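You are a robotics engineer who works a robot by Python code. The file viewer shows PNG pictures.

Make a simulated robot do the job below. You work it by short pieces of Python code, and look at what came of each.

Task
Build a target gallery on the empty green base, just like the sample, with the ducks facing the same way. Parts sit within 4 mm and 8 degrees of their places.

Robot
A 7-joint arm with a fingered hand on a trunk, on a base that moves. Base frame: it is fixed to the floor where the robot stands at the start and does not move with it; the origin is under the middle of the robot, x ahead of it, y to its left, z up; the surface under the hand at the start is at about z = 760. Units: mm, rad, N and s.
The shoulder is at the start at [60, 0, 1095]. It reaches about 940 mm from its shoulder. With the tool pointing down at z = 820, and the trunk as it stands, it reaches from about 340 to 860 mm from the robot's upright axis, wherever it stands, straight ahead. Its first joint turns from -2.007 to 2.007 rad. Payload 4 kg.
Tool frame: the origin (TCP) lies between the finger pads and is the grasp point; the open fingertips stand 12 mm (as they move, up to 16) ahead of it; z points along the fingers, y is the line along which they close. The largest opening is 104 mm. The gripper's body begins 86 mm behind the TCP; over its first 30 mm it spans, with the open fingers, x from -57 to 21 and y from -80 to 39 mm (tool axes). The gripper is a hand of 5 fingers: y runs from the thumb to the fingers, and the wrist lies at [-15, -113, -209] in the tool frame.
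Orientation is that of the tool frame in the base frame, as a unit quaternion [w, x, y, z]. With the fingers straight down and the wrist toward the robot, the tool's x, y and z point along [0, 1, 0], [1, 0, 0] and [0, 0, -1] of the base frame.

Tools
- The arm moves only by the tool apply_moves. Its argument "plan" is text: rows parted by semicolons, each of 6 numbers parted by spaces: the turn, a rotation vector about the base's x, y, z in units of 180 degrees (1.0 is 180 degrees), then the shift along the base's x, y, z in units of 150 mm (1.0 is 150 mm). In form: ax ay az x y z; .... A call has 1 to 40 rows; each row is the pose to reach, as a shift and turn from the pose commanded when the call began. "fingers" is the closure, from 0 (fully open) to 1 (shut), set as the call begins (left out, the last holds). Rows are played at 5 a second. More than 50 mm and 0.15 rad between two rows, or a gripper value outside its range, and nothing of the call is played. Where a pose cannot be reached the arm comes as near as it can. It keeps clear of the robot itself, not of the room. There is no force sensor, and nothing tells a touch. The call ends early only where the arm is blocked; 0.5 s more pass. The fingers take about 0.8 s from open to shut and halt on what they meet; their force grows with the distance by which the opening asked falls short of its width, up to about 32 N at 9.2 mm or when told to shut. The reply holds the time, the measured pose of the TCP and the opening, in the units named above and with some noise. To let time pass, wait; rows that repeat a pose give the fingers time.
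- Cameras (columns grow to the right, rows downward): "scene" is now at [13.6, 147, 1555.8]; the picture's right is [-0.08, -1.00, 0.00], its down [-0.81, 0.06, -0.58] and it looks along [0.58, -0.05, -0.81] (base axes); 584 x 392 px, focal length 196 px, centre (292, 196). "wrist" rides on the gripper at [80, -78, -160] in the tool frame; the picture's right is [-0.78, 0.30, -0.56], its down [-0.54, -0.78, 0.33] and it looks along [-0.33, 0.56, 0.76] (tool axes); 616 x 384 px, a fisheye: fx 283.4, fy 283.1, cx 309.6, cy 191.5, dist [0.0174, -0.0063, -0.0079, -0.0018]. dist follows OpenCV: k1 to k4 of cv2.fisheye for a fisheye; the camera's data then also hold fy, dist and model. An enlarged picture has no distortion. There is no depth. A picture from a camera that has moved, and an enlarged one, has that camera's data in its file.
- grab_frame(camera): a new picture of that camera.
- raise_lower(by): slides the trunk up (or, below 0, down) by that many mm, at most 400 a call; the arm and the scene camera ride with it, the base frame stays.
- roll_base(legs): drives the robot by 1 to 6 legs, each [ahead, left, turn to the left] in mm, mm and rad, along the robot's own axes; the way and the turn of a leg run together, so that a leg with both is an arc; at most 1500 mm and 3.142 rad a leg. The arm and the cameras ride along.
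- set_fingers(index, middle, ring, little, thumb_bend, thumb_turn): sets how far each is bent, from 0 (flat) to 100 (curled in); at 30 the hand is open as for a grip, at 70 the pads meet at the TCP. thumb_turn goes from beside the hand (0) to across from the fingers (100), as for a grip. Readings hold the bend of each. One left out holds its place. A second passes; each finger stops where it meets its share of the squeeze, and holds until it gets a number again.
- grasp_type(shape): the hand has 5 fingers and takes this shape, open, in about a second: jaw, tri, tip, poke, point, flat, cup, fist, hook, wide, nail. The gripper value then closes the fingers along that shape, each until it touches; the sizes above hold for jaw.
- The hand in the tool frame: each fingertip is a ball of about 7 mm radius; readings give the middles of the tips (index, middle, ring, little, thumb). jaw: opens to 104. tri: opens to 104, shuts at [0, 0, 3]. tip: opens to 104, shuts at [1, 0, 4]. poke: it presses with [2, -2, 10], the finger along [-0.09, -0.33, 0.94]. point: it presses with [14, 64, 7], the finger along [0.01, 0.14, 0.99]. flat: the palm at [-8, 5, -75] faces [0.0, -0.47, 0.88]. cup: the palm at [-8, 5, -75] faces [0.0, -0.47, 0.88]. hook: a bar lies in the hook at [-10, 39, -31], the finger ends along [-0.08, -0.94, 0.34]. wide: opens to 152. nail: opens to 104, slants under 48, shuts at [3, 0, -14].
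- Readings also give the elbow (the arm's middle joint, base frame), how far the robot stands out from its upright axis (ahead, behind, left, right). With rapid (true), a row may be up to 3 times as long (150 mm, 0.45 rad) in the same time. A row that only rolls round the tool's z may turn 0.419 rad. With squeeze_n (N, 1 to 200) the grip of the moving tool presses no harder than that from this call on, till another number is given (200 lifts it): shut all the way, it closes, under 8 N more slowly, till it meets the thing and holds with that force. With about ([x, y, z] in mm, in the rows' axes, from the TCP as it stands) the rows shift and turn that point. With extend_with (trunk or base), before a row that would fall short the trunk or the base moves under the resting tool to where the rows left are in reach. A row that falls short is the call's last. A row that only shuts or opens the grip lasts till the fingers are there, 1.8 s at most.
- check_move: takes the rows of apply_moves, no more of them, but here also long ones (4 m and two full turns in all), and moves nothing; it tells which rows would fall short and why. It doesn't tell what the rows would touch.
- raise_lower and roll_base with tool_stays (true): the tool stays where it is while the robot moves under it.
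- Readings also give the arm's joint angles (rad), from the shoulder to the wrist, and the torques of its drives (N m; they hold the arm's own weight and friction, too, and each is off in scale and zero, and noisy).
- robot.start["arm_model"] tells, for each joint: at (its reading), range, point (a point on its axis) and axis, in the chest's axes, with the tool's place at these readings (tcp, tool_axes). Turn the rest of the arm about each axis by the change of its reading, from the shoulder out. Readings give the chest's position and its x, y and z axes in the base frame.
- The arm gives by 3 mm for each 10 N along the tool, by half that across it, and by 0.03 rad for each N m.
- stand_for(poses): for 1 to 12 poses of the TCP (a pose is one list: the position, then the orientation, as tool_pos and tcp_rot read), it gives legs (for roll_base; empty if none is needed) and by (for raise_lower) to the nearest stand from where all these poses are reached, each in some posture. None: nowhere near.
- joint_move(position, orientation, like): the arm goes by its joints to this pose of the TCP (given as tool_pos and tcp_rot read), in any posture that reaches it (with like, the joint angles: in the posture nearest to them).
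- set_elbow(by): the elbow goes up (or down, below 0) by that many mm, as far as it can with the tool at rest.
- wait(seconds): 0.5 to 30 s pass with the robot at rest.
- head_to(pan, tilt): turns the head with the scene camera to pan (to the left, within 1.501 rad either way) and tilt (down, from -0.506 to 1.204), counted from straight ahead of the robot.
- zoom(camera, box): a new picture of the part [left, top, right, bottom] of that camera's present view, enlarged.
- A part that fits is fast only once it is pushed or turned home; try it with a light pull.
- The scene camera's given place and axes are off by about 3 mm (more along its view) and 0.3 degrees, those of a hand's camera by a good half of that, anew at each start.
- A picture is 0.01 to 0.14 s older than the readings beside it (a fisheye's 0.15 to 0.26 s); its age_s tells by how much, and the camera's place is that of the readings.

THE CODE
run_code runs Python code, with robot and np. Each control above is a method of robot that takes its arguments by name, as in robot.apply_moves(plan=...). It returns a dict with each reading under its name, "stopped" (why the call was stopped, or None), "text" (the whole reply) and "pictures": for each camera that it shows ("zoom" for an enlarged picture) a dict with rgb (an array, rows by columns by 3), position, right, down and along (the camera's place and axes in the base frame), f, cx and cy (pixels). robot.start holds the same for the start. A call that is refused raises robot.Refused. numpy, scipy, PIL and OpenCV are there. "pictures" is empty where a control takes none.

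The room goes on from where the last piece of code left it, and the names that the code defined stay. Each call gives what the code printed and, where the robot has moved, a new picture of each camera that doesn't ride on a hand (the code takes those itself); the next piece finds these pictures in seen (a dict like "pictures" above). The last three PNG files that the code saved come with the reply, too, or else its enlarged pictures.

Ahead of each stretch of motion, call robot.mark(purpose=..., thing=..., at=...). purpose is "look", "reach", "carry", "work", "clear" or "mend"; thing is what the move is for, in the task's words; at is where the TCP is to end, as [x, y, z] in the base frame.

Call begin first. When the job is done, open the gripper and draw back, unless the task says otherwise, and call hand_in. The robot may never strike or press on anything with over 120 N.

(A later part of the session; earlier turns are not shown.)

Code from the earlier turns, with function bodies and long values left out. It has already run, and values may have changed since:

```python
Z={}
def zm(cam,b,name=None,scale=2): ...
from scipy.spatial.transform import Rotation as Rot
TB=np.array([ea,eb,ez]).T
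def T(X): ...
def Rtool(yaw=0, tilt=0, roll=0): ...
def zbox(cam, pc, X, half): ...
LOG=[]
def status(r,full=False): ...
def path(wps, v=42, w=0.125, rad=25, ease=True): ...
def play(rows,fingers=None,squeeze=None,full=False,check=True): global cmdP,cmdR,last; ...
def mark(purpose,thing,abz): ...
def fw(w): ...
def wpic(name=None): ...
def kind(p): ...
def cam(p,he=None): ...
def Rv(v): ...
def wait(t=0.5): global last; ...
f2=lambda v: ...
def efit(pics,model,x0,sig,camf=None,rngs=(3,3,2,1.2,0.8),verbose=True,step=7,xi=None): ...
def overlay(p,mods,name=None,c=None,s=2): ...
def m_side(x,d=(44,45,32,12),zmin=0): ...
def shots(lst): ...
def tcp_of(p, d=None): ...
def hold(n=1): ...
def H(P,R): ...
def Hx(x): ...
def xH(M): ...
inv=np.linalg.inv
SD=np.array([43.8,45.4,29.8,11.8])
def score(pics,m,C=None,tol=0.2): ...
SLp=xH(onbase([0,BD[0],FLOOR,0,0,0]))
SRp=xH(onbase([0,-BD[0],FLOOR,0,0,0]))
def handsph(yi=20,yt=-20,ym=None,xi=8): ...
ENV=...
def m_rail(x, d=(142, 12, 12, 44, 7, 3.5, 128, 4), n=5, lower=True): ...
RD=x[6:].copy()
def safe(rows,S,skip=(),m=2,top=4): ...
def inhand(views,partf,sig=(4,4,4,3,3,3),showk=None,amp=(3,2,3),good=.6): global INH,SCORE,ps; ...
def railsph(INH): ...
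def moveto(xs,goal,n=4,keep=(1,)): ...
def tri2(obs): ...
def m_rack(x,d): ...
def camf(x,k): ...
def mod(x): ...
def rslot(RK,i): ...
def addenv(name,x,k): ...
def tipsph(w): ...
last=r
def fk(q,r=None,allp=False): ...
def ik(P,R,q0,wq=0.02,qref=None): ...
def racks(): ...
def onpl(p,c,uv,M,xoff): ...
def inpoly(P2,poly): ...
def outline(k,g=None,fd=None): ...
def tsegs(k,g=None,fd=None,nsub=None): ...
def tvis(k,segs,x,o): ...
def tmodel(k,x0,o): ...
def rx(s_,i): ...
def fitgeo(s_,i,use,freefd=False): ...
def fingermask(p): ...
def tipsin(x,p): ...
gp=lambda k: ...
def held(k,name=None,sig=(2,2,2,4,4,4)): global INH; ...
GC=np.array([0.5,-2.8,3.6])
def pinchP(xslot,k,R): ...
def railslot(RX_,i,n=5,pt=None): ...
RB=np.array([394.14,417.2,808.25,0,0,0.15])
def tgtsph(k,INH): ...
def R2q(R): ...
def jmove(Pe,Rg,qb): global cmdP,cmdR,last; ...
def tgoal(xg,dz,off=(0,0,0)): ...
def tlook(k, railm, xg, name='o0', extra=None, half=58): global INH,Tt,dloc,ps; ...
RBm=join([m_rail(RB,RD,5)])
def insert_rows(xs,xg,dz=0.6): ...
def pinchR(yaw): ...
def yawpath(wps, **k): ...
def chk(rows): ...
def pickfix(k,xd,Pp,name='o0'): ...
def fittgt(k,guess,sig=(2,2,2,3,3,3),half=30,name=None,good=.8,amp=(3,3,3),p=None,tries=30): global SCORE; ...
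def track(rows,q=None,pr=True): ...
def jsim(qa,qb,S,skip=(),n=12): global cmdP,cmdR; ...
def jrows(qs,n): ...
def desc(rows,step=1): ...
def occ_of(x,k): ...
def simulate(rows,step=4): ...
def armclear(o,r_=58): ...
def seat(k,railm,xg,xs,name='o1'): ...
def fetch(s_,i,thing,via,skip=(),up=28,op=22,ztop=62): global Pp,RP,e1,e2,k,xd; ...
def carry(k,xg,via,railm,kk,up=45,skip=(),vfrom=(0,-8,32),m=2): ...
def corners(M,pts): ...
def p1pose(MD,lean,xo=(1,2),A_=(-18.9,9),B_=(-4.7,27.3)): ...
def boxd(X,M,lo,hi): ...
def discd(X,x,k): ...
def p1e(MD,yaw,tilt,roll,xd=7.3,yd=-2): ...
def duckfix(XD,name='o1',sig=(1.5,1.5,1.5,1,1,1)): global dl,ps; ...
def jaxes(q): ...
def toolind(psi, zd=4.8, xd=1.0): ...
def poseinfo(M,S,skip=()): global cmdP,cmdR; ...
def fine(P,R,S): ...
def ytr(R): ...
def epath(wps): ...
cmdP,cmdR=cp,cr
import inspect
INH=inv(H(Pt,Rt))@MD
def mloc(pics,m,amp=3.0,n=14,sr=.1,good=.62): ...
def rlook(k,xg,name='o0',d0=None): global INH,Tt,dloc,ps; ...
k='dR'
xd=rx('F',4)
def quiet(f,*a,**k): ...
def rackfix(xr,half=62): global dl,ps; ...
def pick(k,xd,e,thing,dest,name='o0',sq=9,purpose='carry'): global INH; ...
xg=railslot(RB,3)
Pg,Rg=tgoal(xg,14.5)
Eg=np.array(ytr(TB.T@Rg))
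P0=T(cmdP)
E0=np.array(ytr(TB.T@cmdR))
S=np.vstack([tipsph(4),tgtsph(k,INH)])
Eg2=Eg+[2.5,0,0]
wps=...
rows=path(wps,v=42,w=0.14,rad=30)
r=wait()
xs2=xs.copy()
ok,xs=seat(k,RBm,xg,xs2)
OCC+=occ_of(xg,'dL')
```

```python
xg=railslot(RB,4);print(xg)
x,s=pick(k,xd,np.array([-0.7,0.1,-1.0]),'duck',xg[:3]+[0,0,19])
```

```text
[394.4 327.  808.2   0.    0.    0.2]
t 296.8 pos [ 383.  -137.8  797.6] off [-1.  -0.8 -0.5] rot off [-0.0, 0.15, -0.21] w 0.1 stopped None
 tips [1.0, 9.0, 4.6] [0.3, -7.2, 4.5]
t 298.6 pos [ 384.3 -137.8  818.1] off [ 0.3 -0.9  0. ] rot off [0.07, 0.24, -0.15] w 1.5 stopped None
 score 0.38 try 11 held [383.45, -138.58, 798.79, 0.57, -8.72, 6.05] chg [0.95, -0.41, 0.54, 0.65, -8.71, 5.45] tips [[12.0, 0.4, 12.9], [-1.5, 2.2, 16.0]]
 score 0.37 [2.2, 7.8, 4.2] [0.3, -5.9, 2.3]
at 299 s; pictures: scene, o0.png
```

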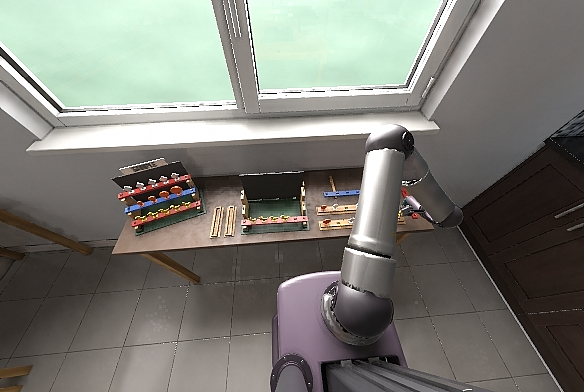

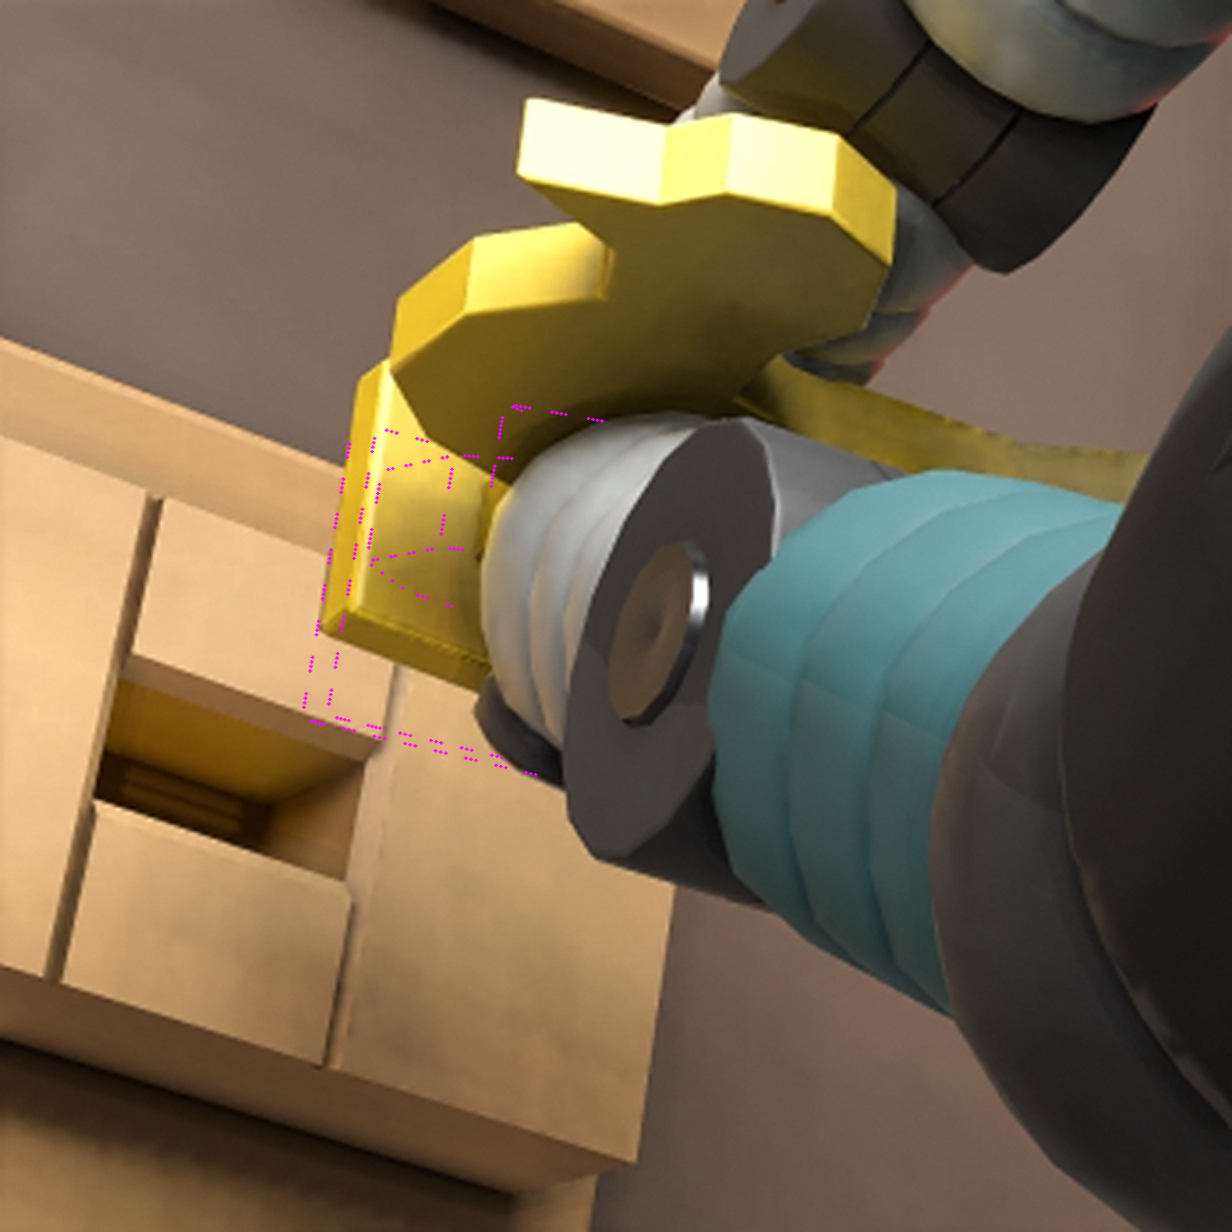

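```python
def tipinh(k,I0,mid=None,f=1.0):
    ft=np.array(last['fingertips'])[[0,4]];n=ft[0]-ft[1];n/=np.linalg.norm(n);c=ft.mean(0)
    R0=I0[:3,:3];s=np.sign(R0[:,0]@n);n0=R0[:,0]*s;ax=np.cross(n0,n)
    R1=Rot.from_rotvec(ax*f).as_matrix()@R0
    m=(inv(I0)@np.r_[c,1])[:3] if mid is None else np.array(mid,float)
    m[0]=-0.8*s
    return H(c-R1@m,R1)
def held(k,name=None,sig=(2,2,2,4,4,4),mid=None):
    global INH,SCORE
    W=wpic();P,R=tcp_of(W);g=xH(H(P,R)@INH);best=None;p=None
    for I in (tipinh(k,INH,mid,0),tipinh(k,INH,mid,1),INH,tipinh(k,INH,gp(k)-[0,0,1.5],.6)):
        x,sd,p=quiet(fittgt,k,xH(H(P,R)@I),sig=sig,p=p,tries=14)
        if best is None or SCORE>best[0]: best=(SCORE,x)
        if best[0]>.78: break
    SCORE,x=best;P,R=tcp_of(p);INH=inv(H(P,R))@Hx(x)
    if name: overlay(p,[tmodel(k,x,cam(p)[1])(x)],name)
    print(' score %.2f held'%SCORE,f2(x),'chg',f2(x-g),'tips',np.round(tipsin(x,p),1).tolist());return x,p
P,R=tcp_of(wpic());INH=inv(H(P,R))@H(P+R@GC-Rv(xd[3:])@gp(k),Rv(xd[3:]))
x,p=held(k,'o0',sig=(2,2,2,5,5,6))
```

```text
score 0.85 held [384.97, -137.72, 800.67, -1.34, 7.28, -1.27] chg [2.47, 0.43, 2.43, -1.34, 7.28, -1.85] tips [[6.6, 0.4, 13.6], [-7.4, 0.4, 12.9]]
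at 299 s; pictures: o0.png
```

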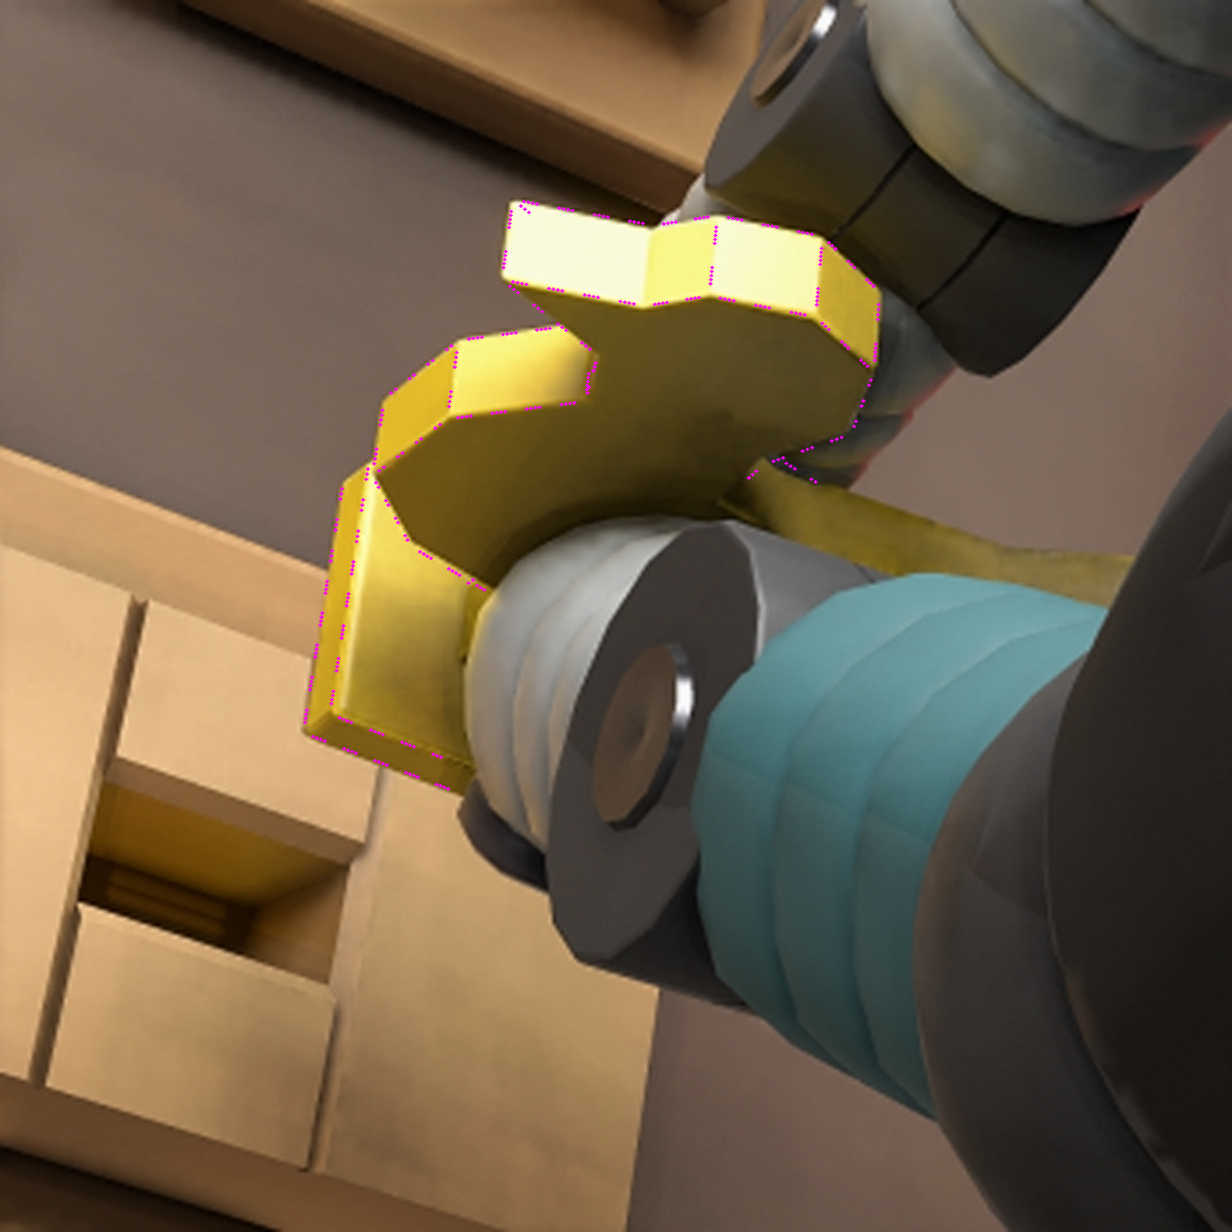

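```python
del ENV['F6']
poseinfo(Hx(xg+[0,0,1,0,0,0])@inv(INH),tipsph(22),skip=('railB',))
xs=carry(k,xg,[[392,270,892]],RBm,k,up=45,vfrom=(0,-3,34));status(last,True)
```

```text
clearance [('sideR', (9.9, 0.0, [-27, 30, -34])), ('pinR2', (15.0, 0.0, [-27, 30, -34])), ('D3', (22.1, 0.0, [0, -18, 3])), ('pinR1', (29.5, 0.0, [0, 18, 4])), ('sideRt', (37.9, 0.0, [-9, 32, -30]))]
 goal [392.3 326.3 839. ] [  1.6 -11.   -7.8]
 clearance [('railB', (2.4, 14.7, [0, -2, 20])), ('D3', (6.1, 14.7, [12, 1, -5])), ('rackF', (16.8, 0.0, [0, -2, 20])), ('F5', (17.4, 2.3, [0, -2, 20]))]
   min [-1.23, 0.63, -0.96, 1.83, -1.24, -1.12, 0.79] max [0.32, 1.08, -0.78, 2.53, 0.1, -0.52, 1.04] end [-1.2, 0.89, -0.78, 2.43, 0.1, -0.59, 0.87]
   arm clearance (215, 'F5') joint margin [0.73, 0.94, 1.61, 0.12, 1.63, 0.88, 1.96]
t 302.0 pos [391.6 326.1 840.3] off [-0.6 -0.2  1.3] rot off [-0.33, -0.17, -0.33] w 1.7 stopped None
t 302.5 pos [391.6 325.9 840.4] off [-0.7 -0.4  1.4] rot off [-0.17, -0.15, -0.22] w 1.7 stopped None
 score 0.86 held [394.78, 326.5, 823.92, -0.69, -3.01, -0.27] chg [1.1, 0.09, 0.45, -0.37, -2.87, -0.2] tips [[6.1, 0.3, 12.9], [-7.8, 0.2, 12.8]]
 fit n,med mm: [(210, 0.02)]
 loc corr [-0.43, 0.35, -0.45, 0.0, -0.05, 0.03] true tcp [391.1 326.1 839.2] true-cmd [-1.2 -0.2  0.3] rot [-0.31, -0.19, -0.19]
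 depth fix 0.4 rel to slot [0.15, -0.33, 14.95, -0.69, -3.05, -0.39] tab tip [0.58, -0.43, 6.96]
t 302.5 pos [391.6 325.9 840.4] off [-0.7 -0.4  1.4] rot off [-0.17, -0.15, -0.22] w 1.7 stopped None
 tips [[2.2, 7.8, 4.2], [-8.0, -1.9, -57.5], [-25.2, -4.7, -64.7], [-37.4, -5.7, -72.2], [0.3, -5.9, 2.3]] bend [69.0, 100.0, 100.0, 100.0, 70.0, 100.0] 
 q [-1.204, 0.888, -0.784, 2.44, 0.101, -0.595, 0.878] tq [0.37, -13.06, -4.31, -0.56, 0.42, -0.68, 0.01] elbow [ 125.9  481.5 1315.8]
at 302 s; pictures: scene, o0.png
```

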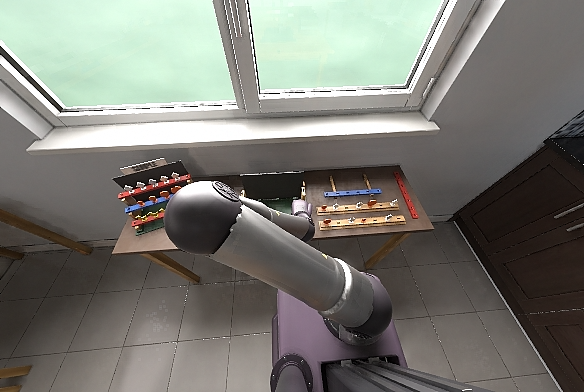

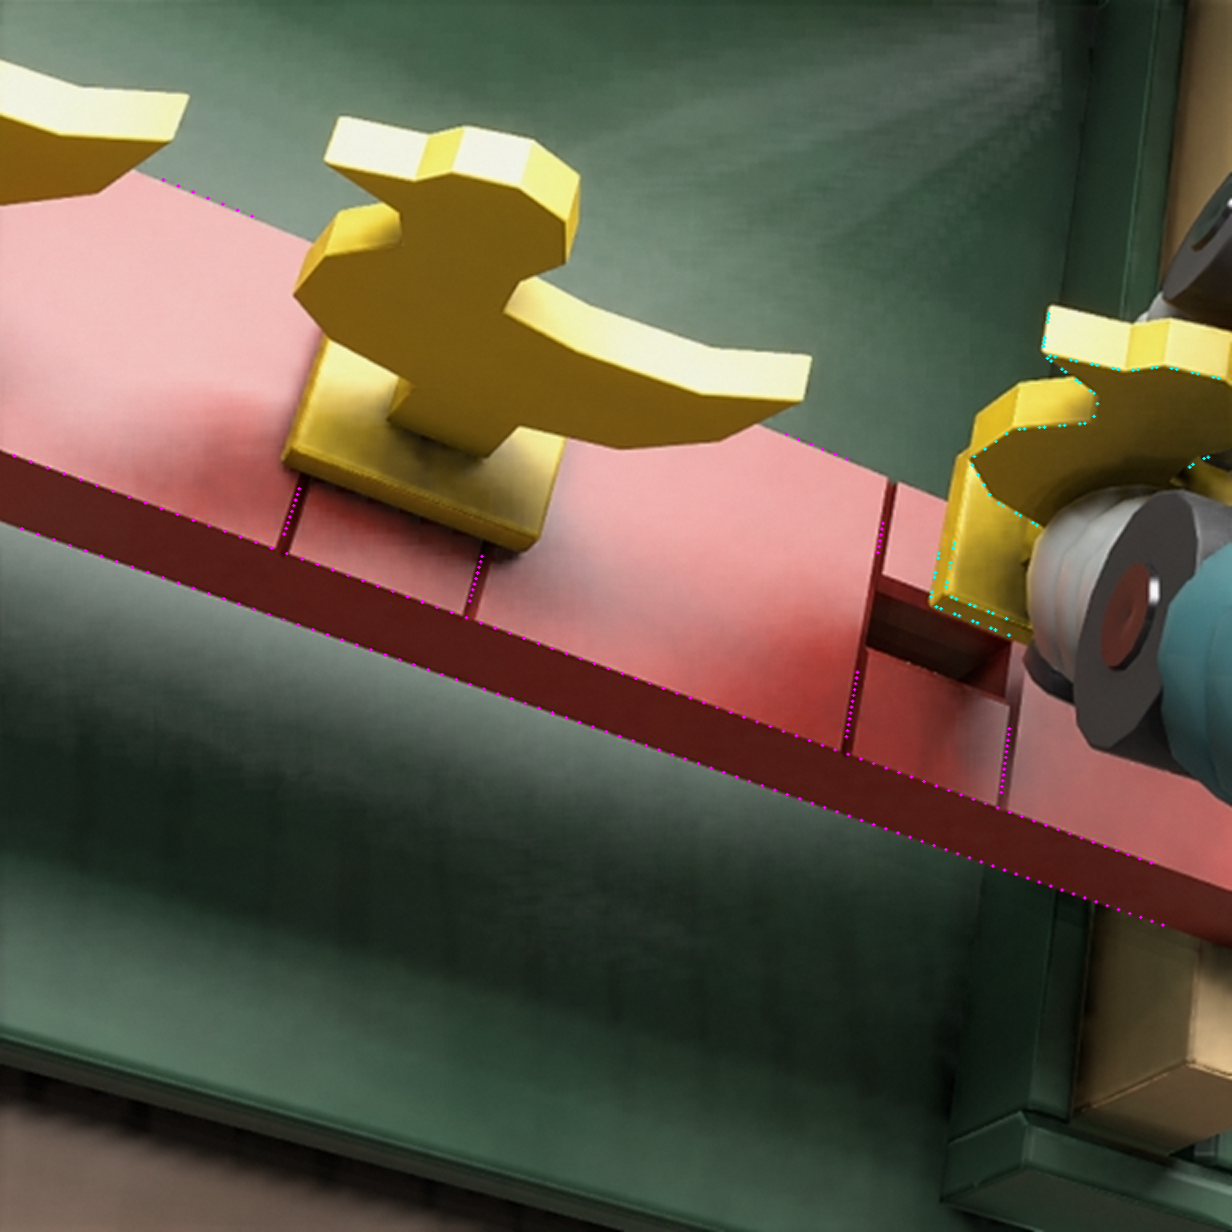

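```python
safe(insert_rows(xs,xg,0.2),tipsph(4),skip=('railB',))
ok,xs=seat(k,RBm,xg,xs);status(last,True)
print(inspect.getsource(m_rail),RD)
print([ (n,type(v)) for n,v in Z.items()][-30:])
```

```text
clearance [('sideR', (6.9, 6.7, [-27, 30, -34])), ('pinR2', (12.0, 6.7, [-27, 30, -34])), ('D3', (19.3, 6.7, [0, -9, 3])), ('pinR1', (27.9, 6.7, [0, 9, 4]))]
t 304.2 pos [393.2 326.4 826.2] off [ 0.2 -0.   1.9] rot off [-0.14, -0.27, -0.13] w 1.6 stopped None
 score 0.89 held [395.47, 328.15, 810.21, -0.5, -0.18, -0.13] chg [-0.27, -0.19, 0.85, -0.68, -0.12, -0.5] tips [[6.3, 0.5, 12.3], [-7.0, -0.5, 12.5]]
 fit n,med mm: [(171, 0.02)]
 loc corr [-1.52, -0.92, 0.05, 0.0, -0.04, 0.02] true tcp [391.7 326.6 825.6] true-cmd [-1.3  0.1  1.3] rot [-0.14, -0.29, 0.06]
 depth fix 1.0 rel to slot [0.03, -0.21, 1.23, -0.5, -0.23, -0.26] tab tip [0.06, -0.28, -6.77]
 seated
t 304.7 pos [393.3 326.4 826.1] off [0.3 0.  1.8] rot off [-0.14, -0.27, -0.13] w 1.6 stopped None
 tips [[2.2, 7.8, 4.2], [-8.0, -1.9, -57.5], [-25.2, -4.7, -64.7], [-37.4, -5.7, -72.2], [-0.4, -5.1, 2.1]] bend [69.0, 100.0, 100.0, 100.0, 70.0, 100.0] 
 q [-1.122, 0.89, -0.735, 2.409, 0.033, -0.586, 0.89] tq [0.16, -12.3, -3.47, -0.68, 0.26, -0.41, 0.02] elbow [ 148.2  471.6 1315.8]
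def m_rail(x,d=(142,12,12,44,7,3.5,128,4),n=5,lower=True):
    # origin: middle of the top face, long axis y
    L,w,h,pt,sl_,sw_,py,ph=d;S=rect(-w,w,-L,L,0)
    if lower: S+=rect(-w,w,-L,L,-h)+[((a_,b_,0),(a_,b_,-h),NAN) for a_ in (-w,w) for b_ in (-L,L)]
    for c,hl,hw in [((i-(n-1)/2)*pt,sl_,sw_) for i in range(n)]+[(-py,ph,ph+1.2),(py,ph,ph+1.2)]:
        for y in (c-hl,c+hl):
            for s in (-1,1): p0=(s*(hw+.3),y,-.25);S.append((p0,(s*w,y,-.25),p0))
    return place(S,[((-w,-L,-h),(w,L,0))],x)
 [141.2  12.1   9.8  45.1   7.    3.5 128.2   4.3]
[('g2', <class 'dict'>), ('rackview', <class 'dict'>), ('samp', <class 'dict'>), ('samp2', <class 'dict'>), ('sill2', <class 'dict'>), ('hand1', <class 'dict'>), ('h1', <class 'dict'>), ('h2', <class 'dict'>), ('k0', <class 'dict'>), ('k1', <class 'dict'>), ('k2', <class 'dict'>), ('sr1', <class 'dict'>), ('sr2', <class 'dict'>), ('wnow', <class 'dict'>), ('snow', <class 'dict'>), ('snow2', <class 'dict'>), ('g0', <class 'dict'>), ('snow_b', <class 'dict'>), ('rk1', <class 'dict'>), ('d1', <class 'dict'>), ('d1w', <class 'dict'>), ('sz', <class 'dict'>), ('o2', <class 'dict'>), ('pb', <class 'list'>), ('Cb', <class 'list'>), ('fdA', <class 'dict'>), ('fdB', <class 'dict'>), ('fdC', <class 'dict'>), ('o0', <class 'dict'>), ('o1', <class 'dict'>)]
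at 305 s; pictures: scene, o1.png
```

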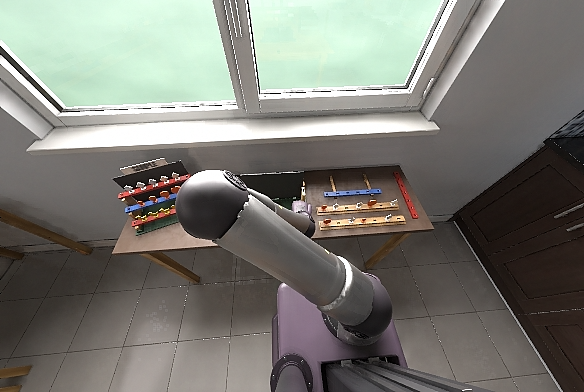

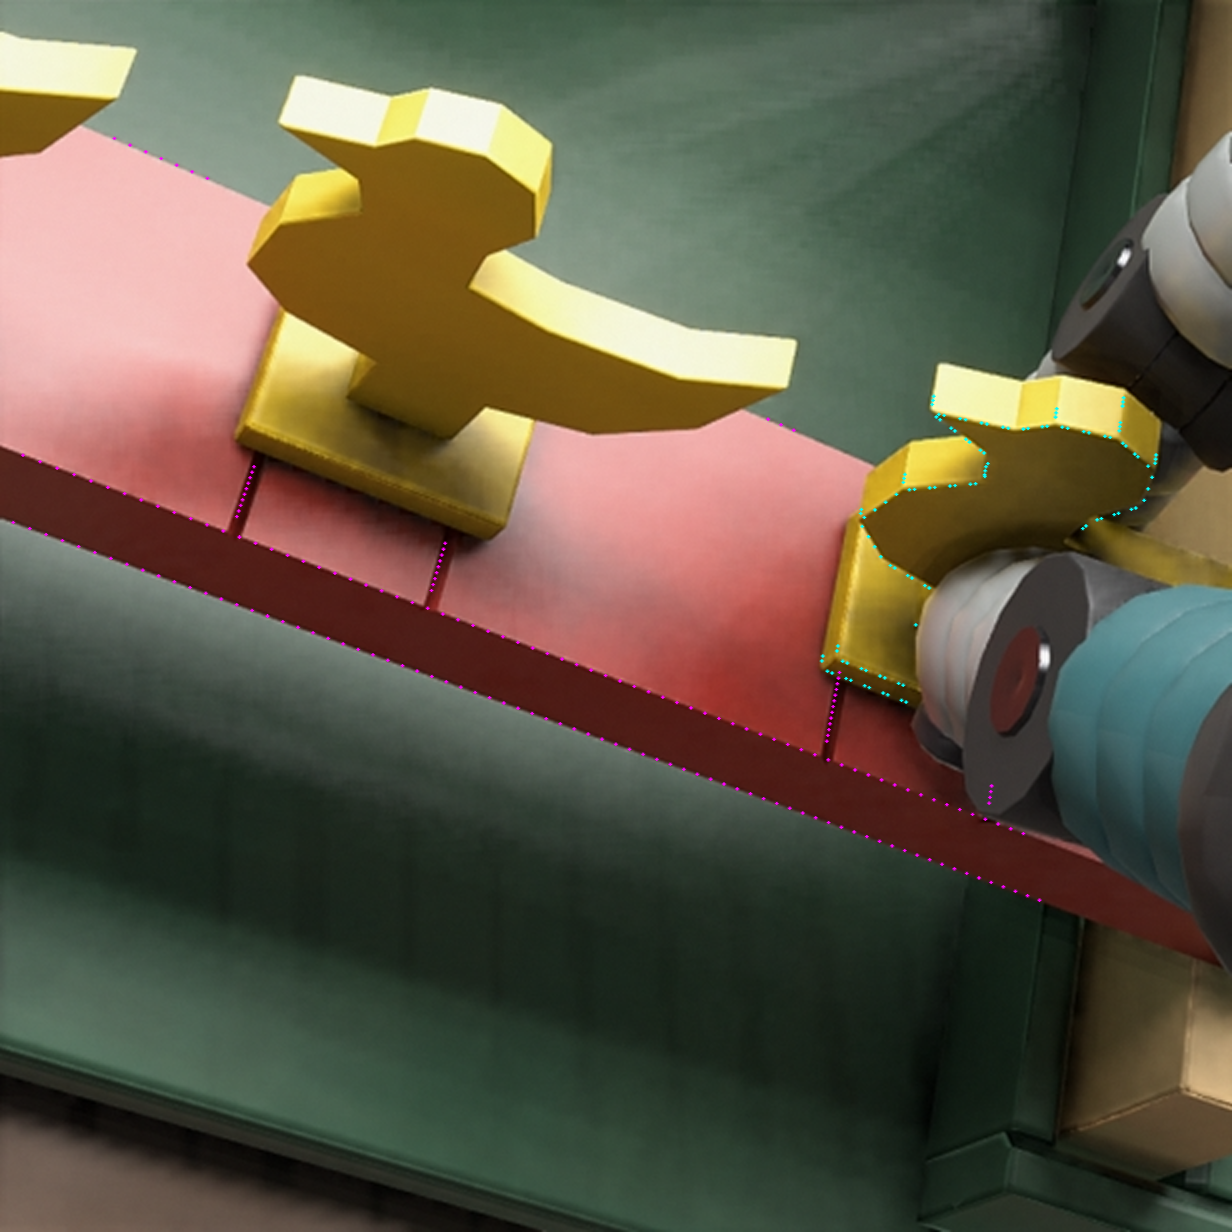

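```python
addenv('D4',xg,'dL');OCC+=occ_of(xg,'dL')
print(len(Z['pb']),[kind(p) for p in Z['pb']])
pb=Z['pb'];Cb=Z['Cb']
sc=robot.grab_frame(camera='scene')['pictures']['scene'];pz=zm('scene',zbox('scene',sc,[534,34,784],48))
pics=pb+[pz];Cs=list(Cb)+[cam(pz)]
def bm(x): 
    d=np.array(RD,float).copy();d[3]=x[6];return m_rail(x[:6],d,4)
best=None
for pt in (50,52,54,56.3):
    x0=np.array([534,34,784,0,0,0,pt])
    x,sd=efit(pics,bm,x0,[3,3,1.5,.5,.5,1.5,3],lambda x,k:Cs[k],rngs=(3,3,2,1.2,.8),verbose=False)
    s=score(pics,bm(x),Cs);print(pt,f2(x),round(s,2))
    if best is None or s>best[0]: best=(s,x)
xb=best[1]
for i,p in enumerate(pics[-3:]): overlay(p,[bm(xb)],'o%d'%i,Cs[len(pics)-len(pics[-3:])+i])
```

```text
2 ['w', 'w']
50 [534.26, 35.53, 785.93, -0.36, 0.37, 0.43, 49.38] 0.92
52 [534.26, 35.54, 785.93, -0.36, 0.37, 0.43, 49.4] 0.92
54 [534.26, 35.55, 785.93, -0.37, 0.37, 0.43, 49.43] 0.93
56.3 [534.22, 34.98, 786.0, -0.16, 0.35, 0.6, 58.33] 0.9
at 305 s; pictures: o0.png, o1.png, o2.png
```

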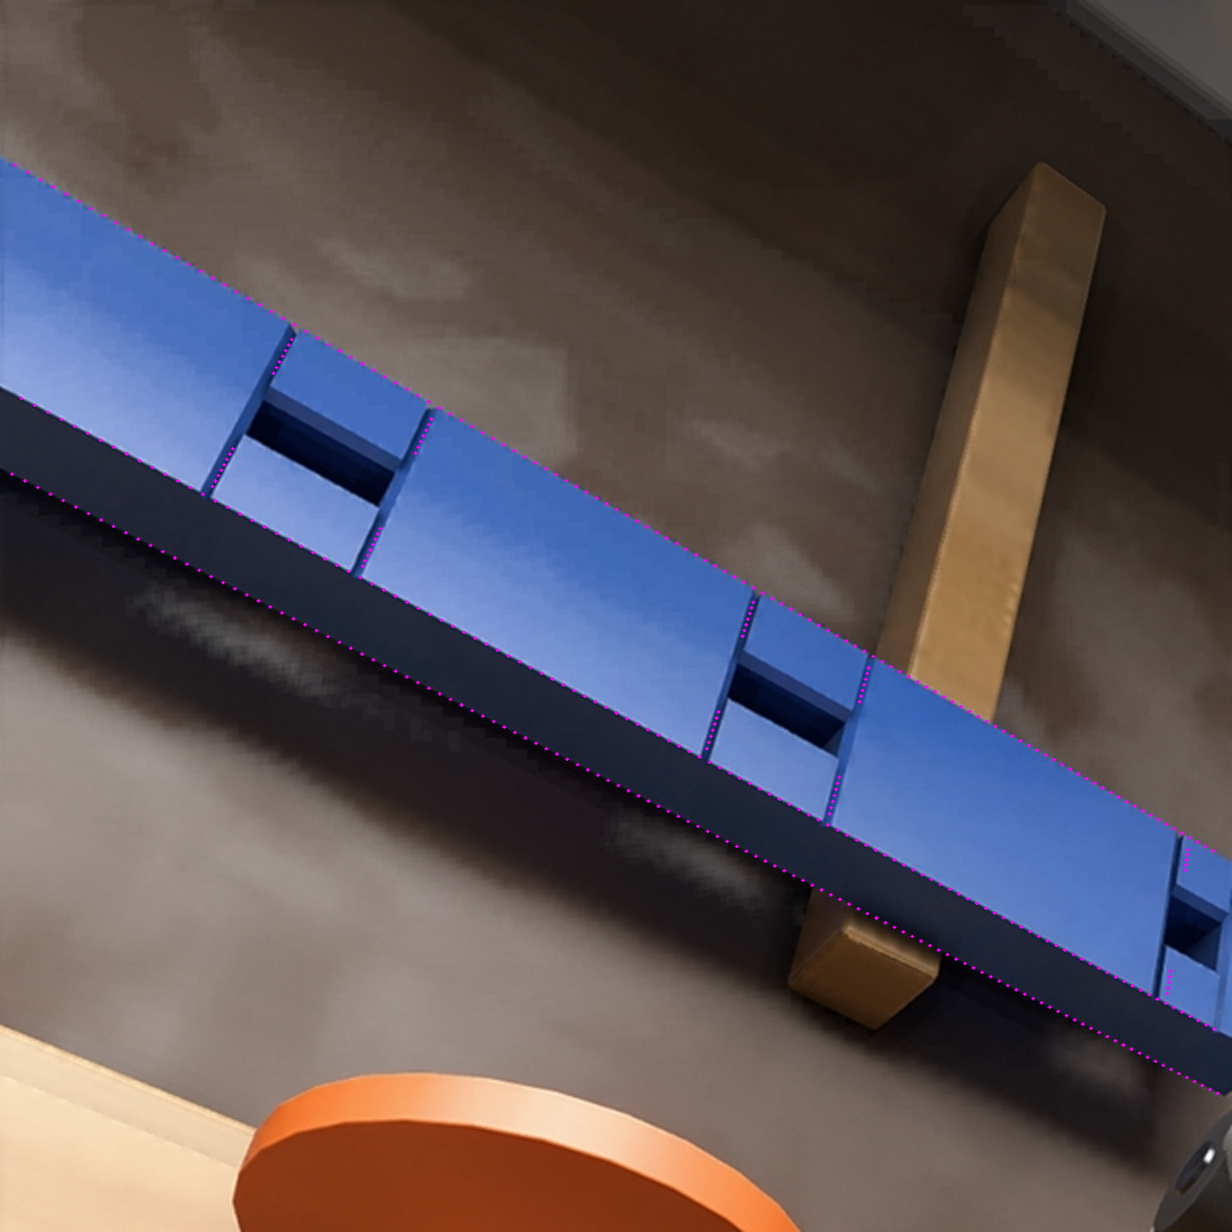

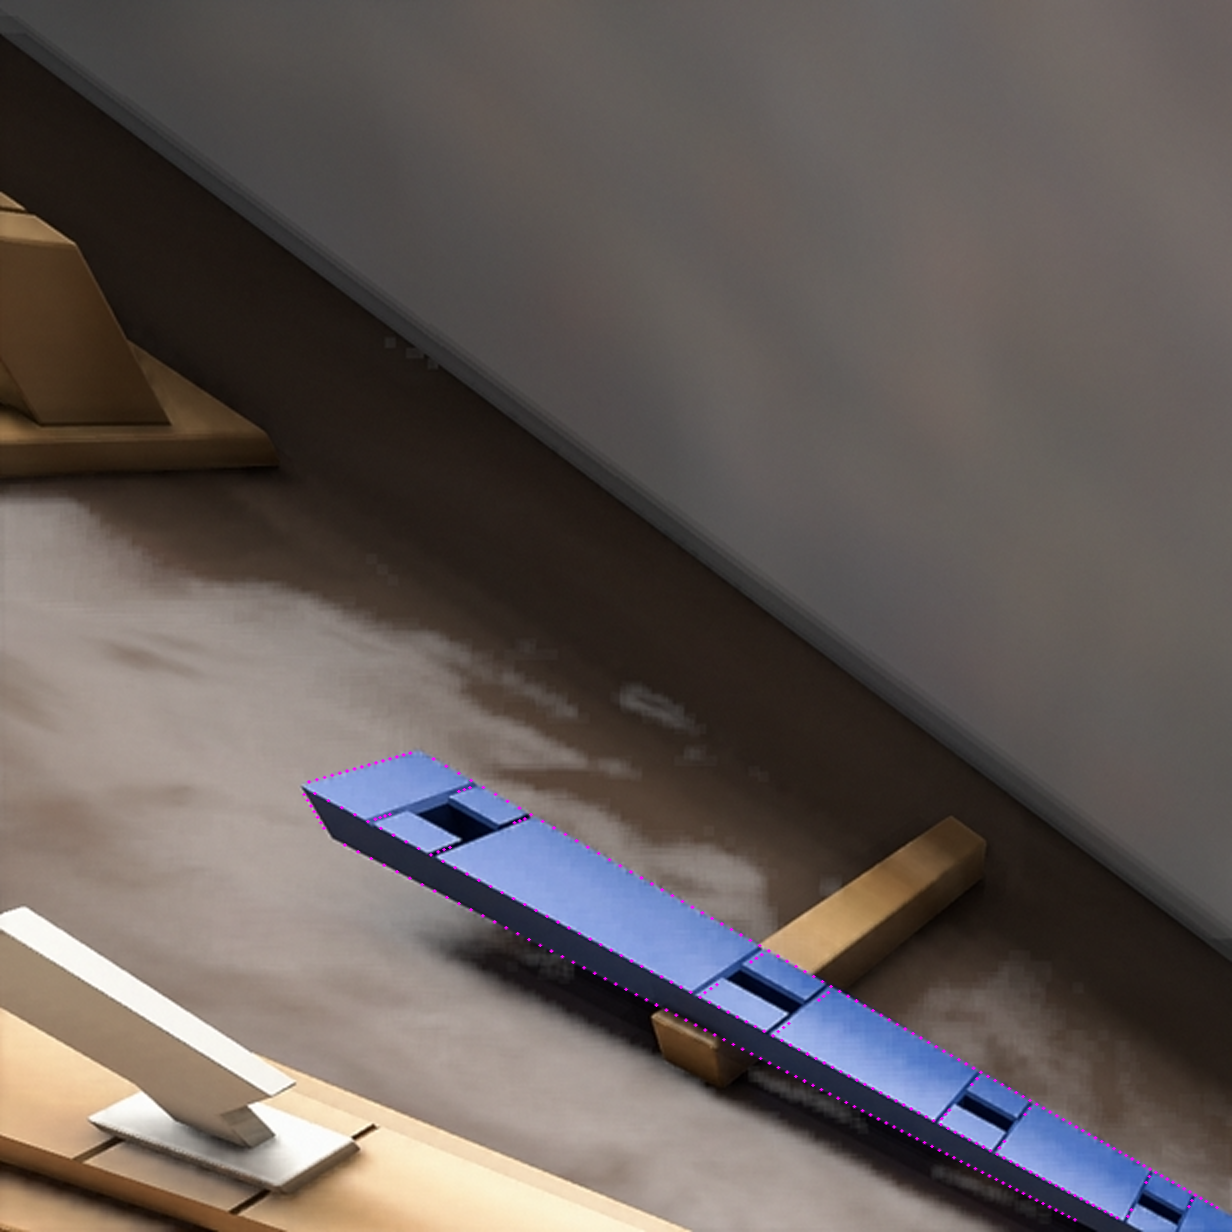

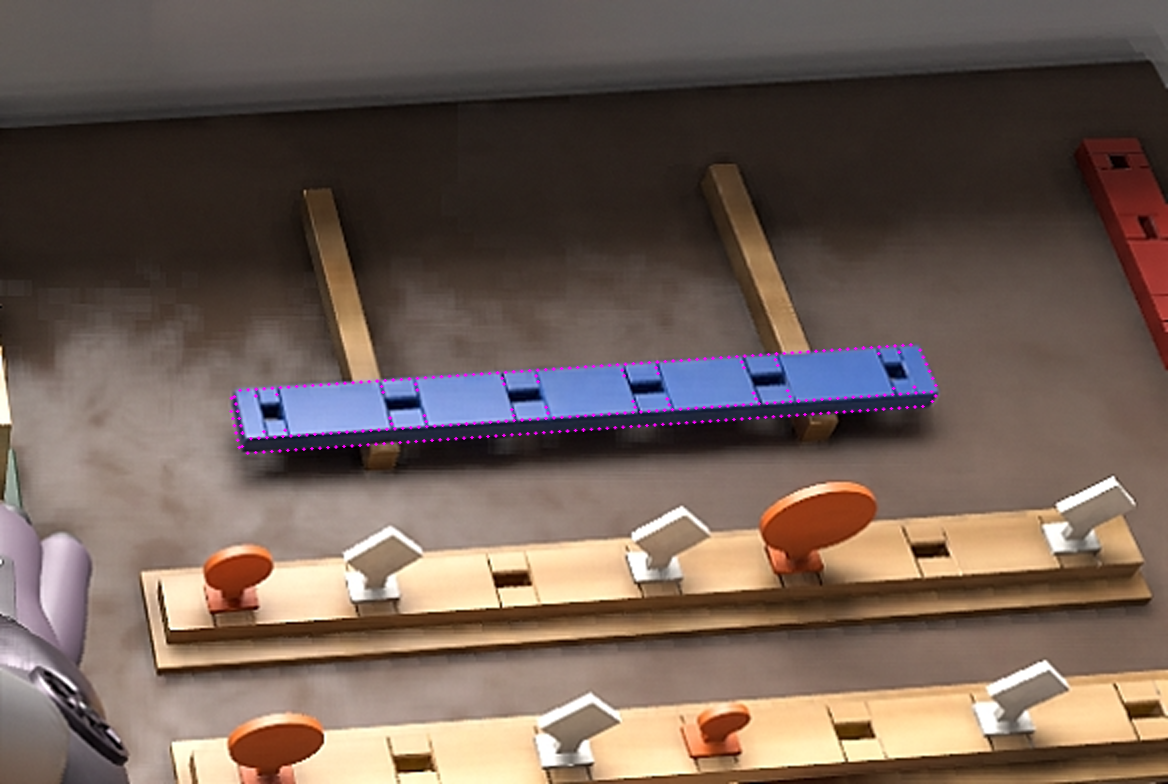

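```python
for P_,R_,r_ in LOG:
    if 111<r_['t']<141: print(r_['t'],np.round(T(P_),1),np.round(ytr(TB.T@R_),1),r_['grip_width'],[r_['fingertips'][i] for i in (0,1,4)])
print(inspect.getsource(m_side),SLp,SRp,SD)
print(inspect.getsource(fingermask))
```

```text
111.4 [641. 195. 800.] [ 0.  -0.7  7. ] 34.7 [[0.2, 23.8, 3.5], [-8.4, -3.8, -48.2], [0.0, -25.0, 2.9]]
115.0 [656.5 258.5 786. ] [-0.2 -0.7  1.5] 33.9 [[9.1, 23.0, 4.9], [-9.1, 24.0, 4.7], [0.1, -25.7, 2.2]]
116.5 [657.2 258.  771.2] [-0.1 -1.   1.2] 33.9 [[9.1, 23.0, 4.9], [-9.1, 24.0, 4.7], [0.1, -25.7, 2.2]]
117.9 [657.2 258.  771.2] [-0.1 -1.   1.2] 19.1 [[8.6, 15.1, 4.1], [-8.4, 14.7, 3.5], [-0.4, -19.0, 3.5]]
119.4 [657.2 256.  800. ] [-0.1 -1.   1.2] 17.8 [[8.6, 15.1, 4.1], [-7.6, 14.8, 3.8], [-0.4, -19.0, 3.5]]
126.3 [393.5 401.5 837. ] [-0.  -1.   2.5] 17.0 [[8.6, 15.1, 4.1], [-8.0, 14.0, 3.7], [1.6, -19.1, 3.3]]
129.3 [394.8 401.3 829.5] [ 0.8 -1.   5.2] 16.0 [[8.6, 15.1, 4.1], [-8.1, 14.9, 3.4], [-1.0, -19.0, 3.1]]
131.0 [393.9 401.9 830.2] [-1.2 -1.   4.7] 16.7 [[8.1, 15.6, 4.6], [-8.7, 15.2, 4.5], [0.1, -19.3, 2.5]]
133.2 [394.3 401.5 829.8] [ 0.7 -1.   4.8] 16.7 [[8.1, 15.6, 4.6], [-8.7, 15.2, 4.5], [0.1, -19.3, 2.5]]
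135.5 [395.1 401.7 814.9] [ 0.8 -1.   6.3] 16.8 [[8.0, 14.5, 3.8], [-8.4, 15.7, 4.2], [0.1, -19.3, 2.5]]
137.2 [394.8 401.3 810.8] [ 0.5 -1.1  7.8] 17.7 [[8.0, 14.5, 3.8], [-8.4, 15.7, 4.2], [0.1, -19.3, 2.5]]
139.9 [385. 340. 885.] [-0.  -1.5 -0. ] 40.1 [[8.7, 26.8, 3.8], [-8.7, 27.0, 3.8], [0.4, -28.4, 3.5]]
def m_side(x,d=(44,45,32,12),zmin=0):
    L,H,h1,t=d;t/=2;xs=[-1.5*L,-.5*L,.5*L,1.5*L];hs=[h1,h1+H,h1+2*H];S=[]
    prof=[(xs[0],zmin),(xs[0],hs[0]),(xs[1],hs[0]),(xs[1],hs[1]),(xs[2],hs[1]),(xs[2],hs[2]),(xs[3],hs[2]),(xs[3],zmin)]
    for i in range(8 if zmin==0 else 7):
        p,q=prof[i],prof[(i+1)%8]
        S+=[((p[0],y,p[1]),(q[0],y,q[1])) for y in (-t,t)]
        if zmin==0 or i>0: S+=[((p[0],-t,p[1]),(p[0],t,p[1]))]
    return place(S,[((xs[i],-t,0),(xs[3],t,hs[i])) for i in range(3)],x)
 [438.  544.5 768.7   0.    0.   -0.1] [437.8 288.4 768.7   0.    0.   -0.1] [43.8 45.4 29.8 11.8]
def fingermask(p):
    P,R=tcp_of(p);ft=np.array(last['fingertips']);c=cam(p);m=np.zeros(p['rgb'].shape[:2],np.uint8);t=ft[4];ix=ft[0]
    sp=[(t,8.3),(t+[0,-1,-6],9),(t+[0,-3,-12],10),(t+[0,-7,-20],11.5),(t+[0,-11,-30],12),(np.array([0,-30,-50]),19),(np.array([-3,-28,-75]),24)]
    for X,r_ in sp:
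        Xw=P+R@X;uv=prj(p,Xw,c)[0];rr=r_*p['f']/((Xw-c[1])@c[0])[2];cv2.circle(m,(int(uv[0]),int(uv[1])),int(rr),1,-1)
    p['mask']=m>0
at 305 s; pictures: none, as the robot has not moved
```

```python
RDb=np.array(RD,float).copy();RDb[3]=49.4
bluef=lambda x:m_rail(x,RDb,4)
XB=np.array([534.26,35.53,785.9,0,0,0.43])
GT=np.array([0,-2.1,3.6])
RP=Rtool(0.43,-1.3,1.5);Pp=XB[:3]+[0,0,-4.5]-(TB.T@RP)@GT;print(Pp)
P0=T(cmdP);Ph=Pp+[0,0,48]
rows=hold(2)+path([(P0+[-2,0,36],cmdR),([400,230,885],RP),(Ph+[-25,30,28],RP),(Ph,RP)],v=44,w=0.14,rad=35)
safe(rows,tipsph(22),skip=('D4',),top=5);assert armclear(simulate(rows))>25
poseinfo(H(Ph,TB.T@RP),handsph(59,-60,59))
mark('reach','blue rail',Pp)
r=play(rows,fingers=fw(22));last=robot.grasp_type(shape='tri');status(last,True)
ps=shots([([534,110,784],60),([534,35,784],50),([455,70,778],70)])
for q in ps: fingermask(q)
```

```text
[536.3  35.5 785. ]
 clearance [('railB', (5.3, 1.7, [0, -18, 3])), ('sideR', (6.9, 1.7, [-27, 30, -34])), ('pinR2', (12.0, 1.7, [-27, 30, -34])), ('D3', (21.8, 1.7, [0, -18, 3])), ('sideRt', (23.3, 4.3, [6, 37, -25]))]
   min [-1.14, 0.52, -0.81, 1.76, -1.28, -0.71, 0.82] max [0.03, 0.94, -0.63, 2.45, 0.03, -0.48, 1.22] end [0.03, 0.94, -0.63, 1.76, -1.28, -0.71, 1.22]
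   arm clearance (199, 'B4') joint margin [0.82, 0.84, 1.76, 0.21, 1.58, 1.3, 1.78]
 clearance [('B3', (14.5, 0.0, [0, -60, 3])), ('B4', (35.4, 0.0, [0, -66, -10])), ('rackB', (43.2, 0.0, [0, -60, 3])), ('blue', (55.5, 0.0, [0, -60, 3])), ('table', (59.7, 0.0, [0, -60, 3]))]
t 308.6 pos [537.   35.  832.7] off [ 0.7 -0.5 -0.3] rot off [-0.02, -0.17, -0.37] w 23.1 stopped None
t 309.5 pos [537.8  34.6 832.7] off [ 1.5 -0.9 -0.3] rot off [-0.05, -0.02, -0.21] w 95.5 stopped None
 tips [[8.8, 57.9, 3.2], [-10.1, 53.6, 4.0], [-25.4, -7.1, -55.9], [-36.9, -7.2, -61.6], [0.0, -59.5, 1.7]] bend [30.0, 35.0, 95.0, 97.0, 34.0, 98.0] 
 q [0.03, 0.934, -0.627, 1.766, -1.276, -0.698, 1.211] tq [0.02, -18.88, -4.2, -4.08, 0.55, -0.35, 0.01] elbow [ 312.2  222.1 1304.8]
at 312 s; pictures: scene, 1084_zoom.png, 1085_zoom.png, 1086_zoom.png
```

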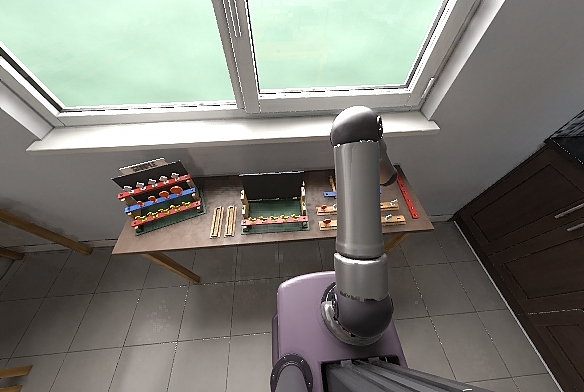

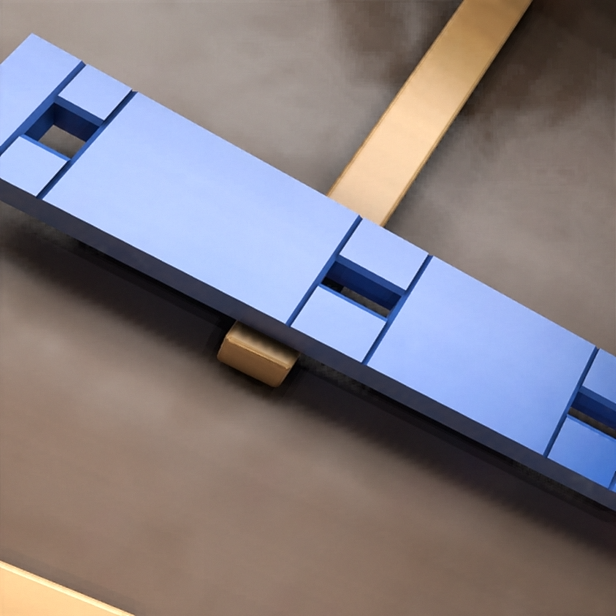

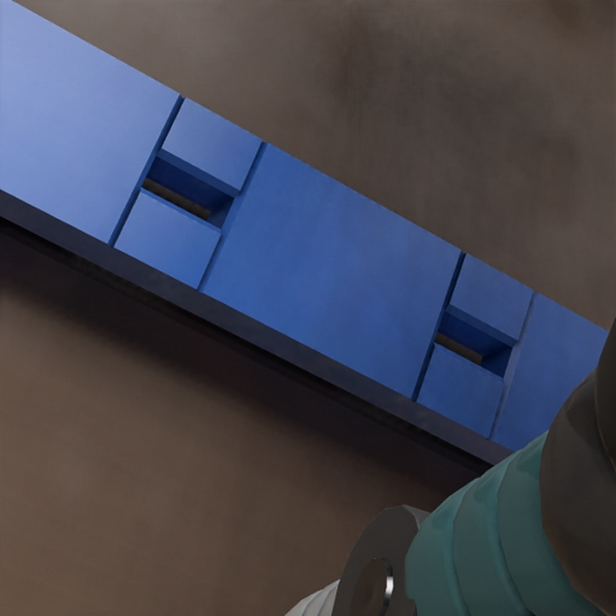

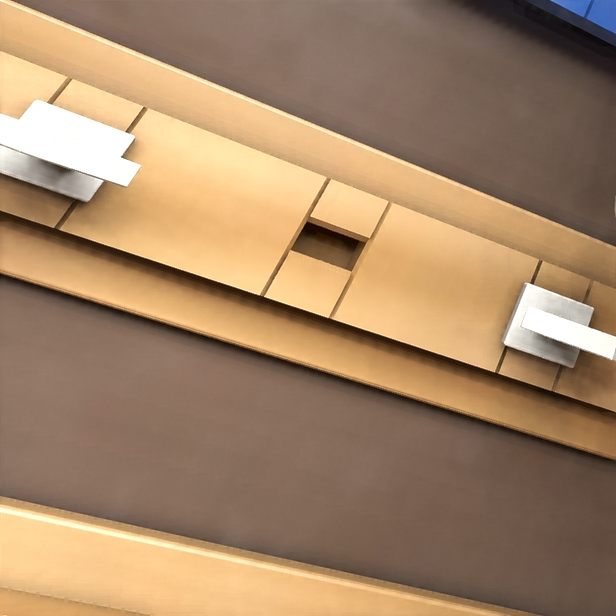

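```python
P,R=tcp_of(ps[0])
def bm(x): 
    d=np.array(RD,float).copy();d[3]=x[6];return m_rail(x[:6],d,4)
x,sd=efit(ps[:2],bm,np.r_[XB,49.4],[3,3,3,.5,.5,1,1],rngs=(3,3,2,1.2,.8));print(f2(x),f2(sd),score(ps[:2],bm(x)))
overlay(ps[0],[bm(x)],'o0')
e=P+R@GT-(x[:3]+[0,0,-4.5]);print('err',e,'tool',ytr(R))
print(x[6])
```

```text
fit n,med mm: [(291, 0.01), (284, 0.02)]
[534.86, 34.76, 783.62, 0.05, 0.42, 0.64, 50.13] [0.08, 0.08, 0.23, 0.2, 0.15, 0.07, 0.08] 0.8854700854700854
err [ 0.4  0.3 48.7] tool [ 0.2 -1.5  1.4]
50.13117985568697
at 312 s; pictures: o0.png
```

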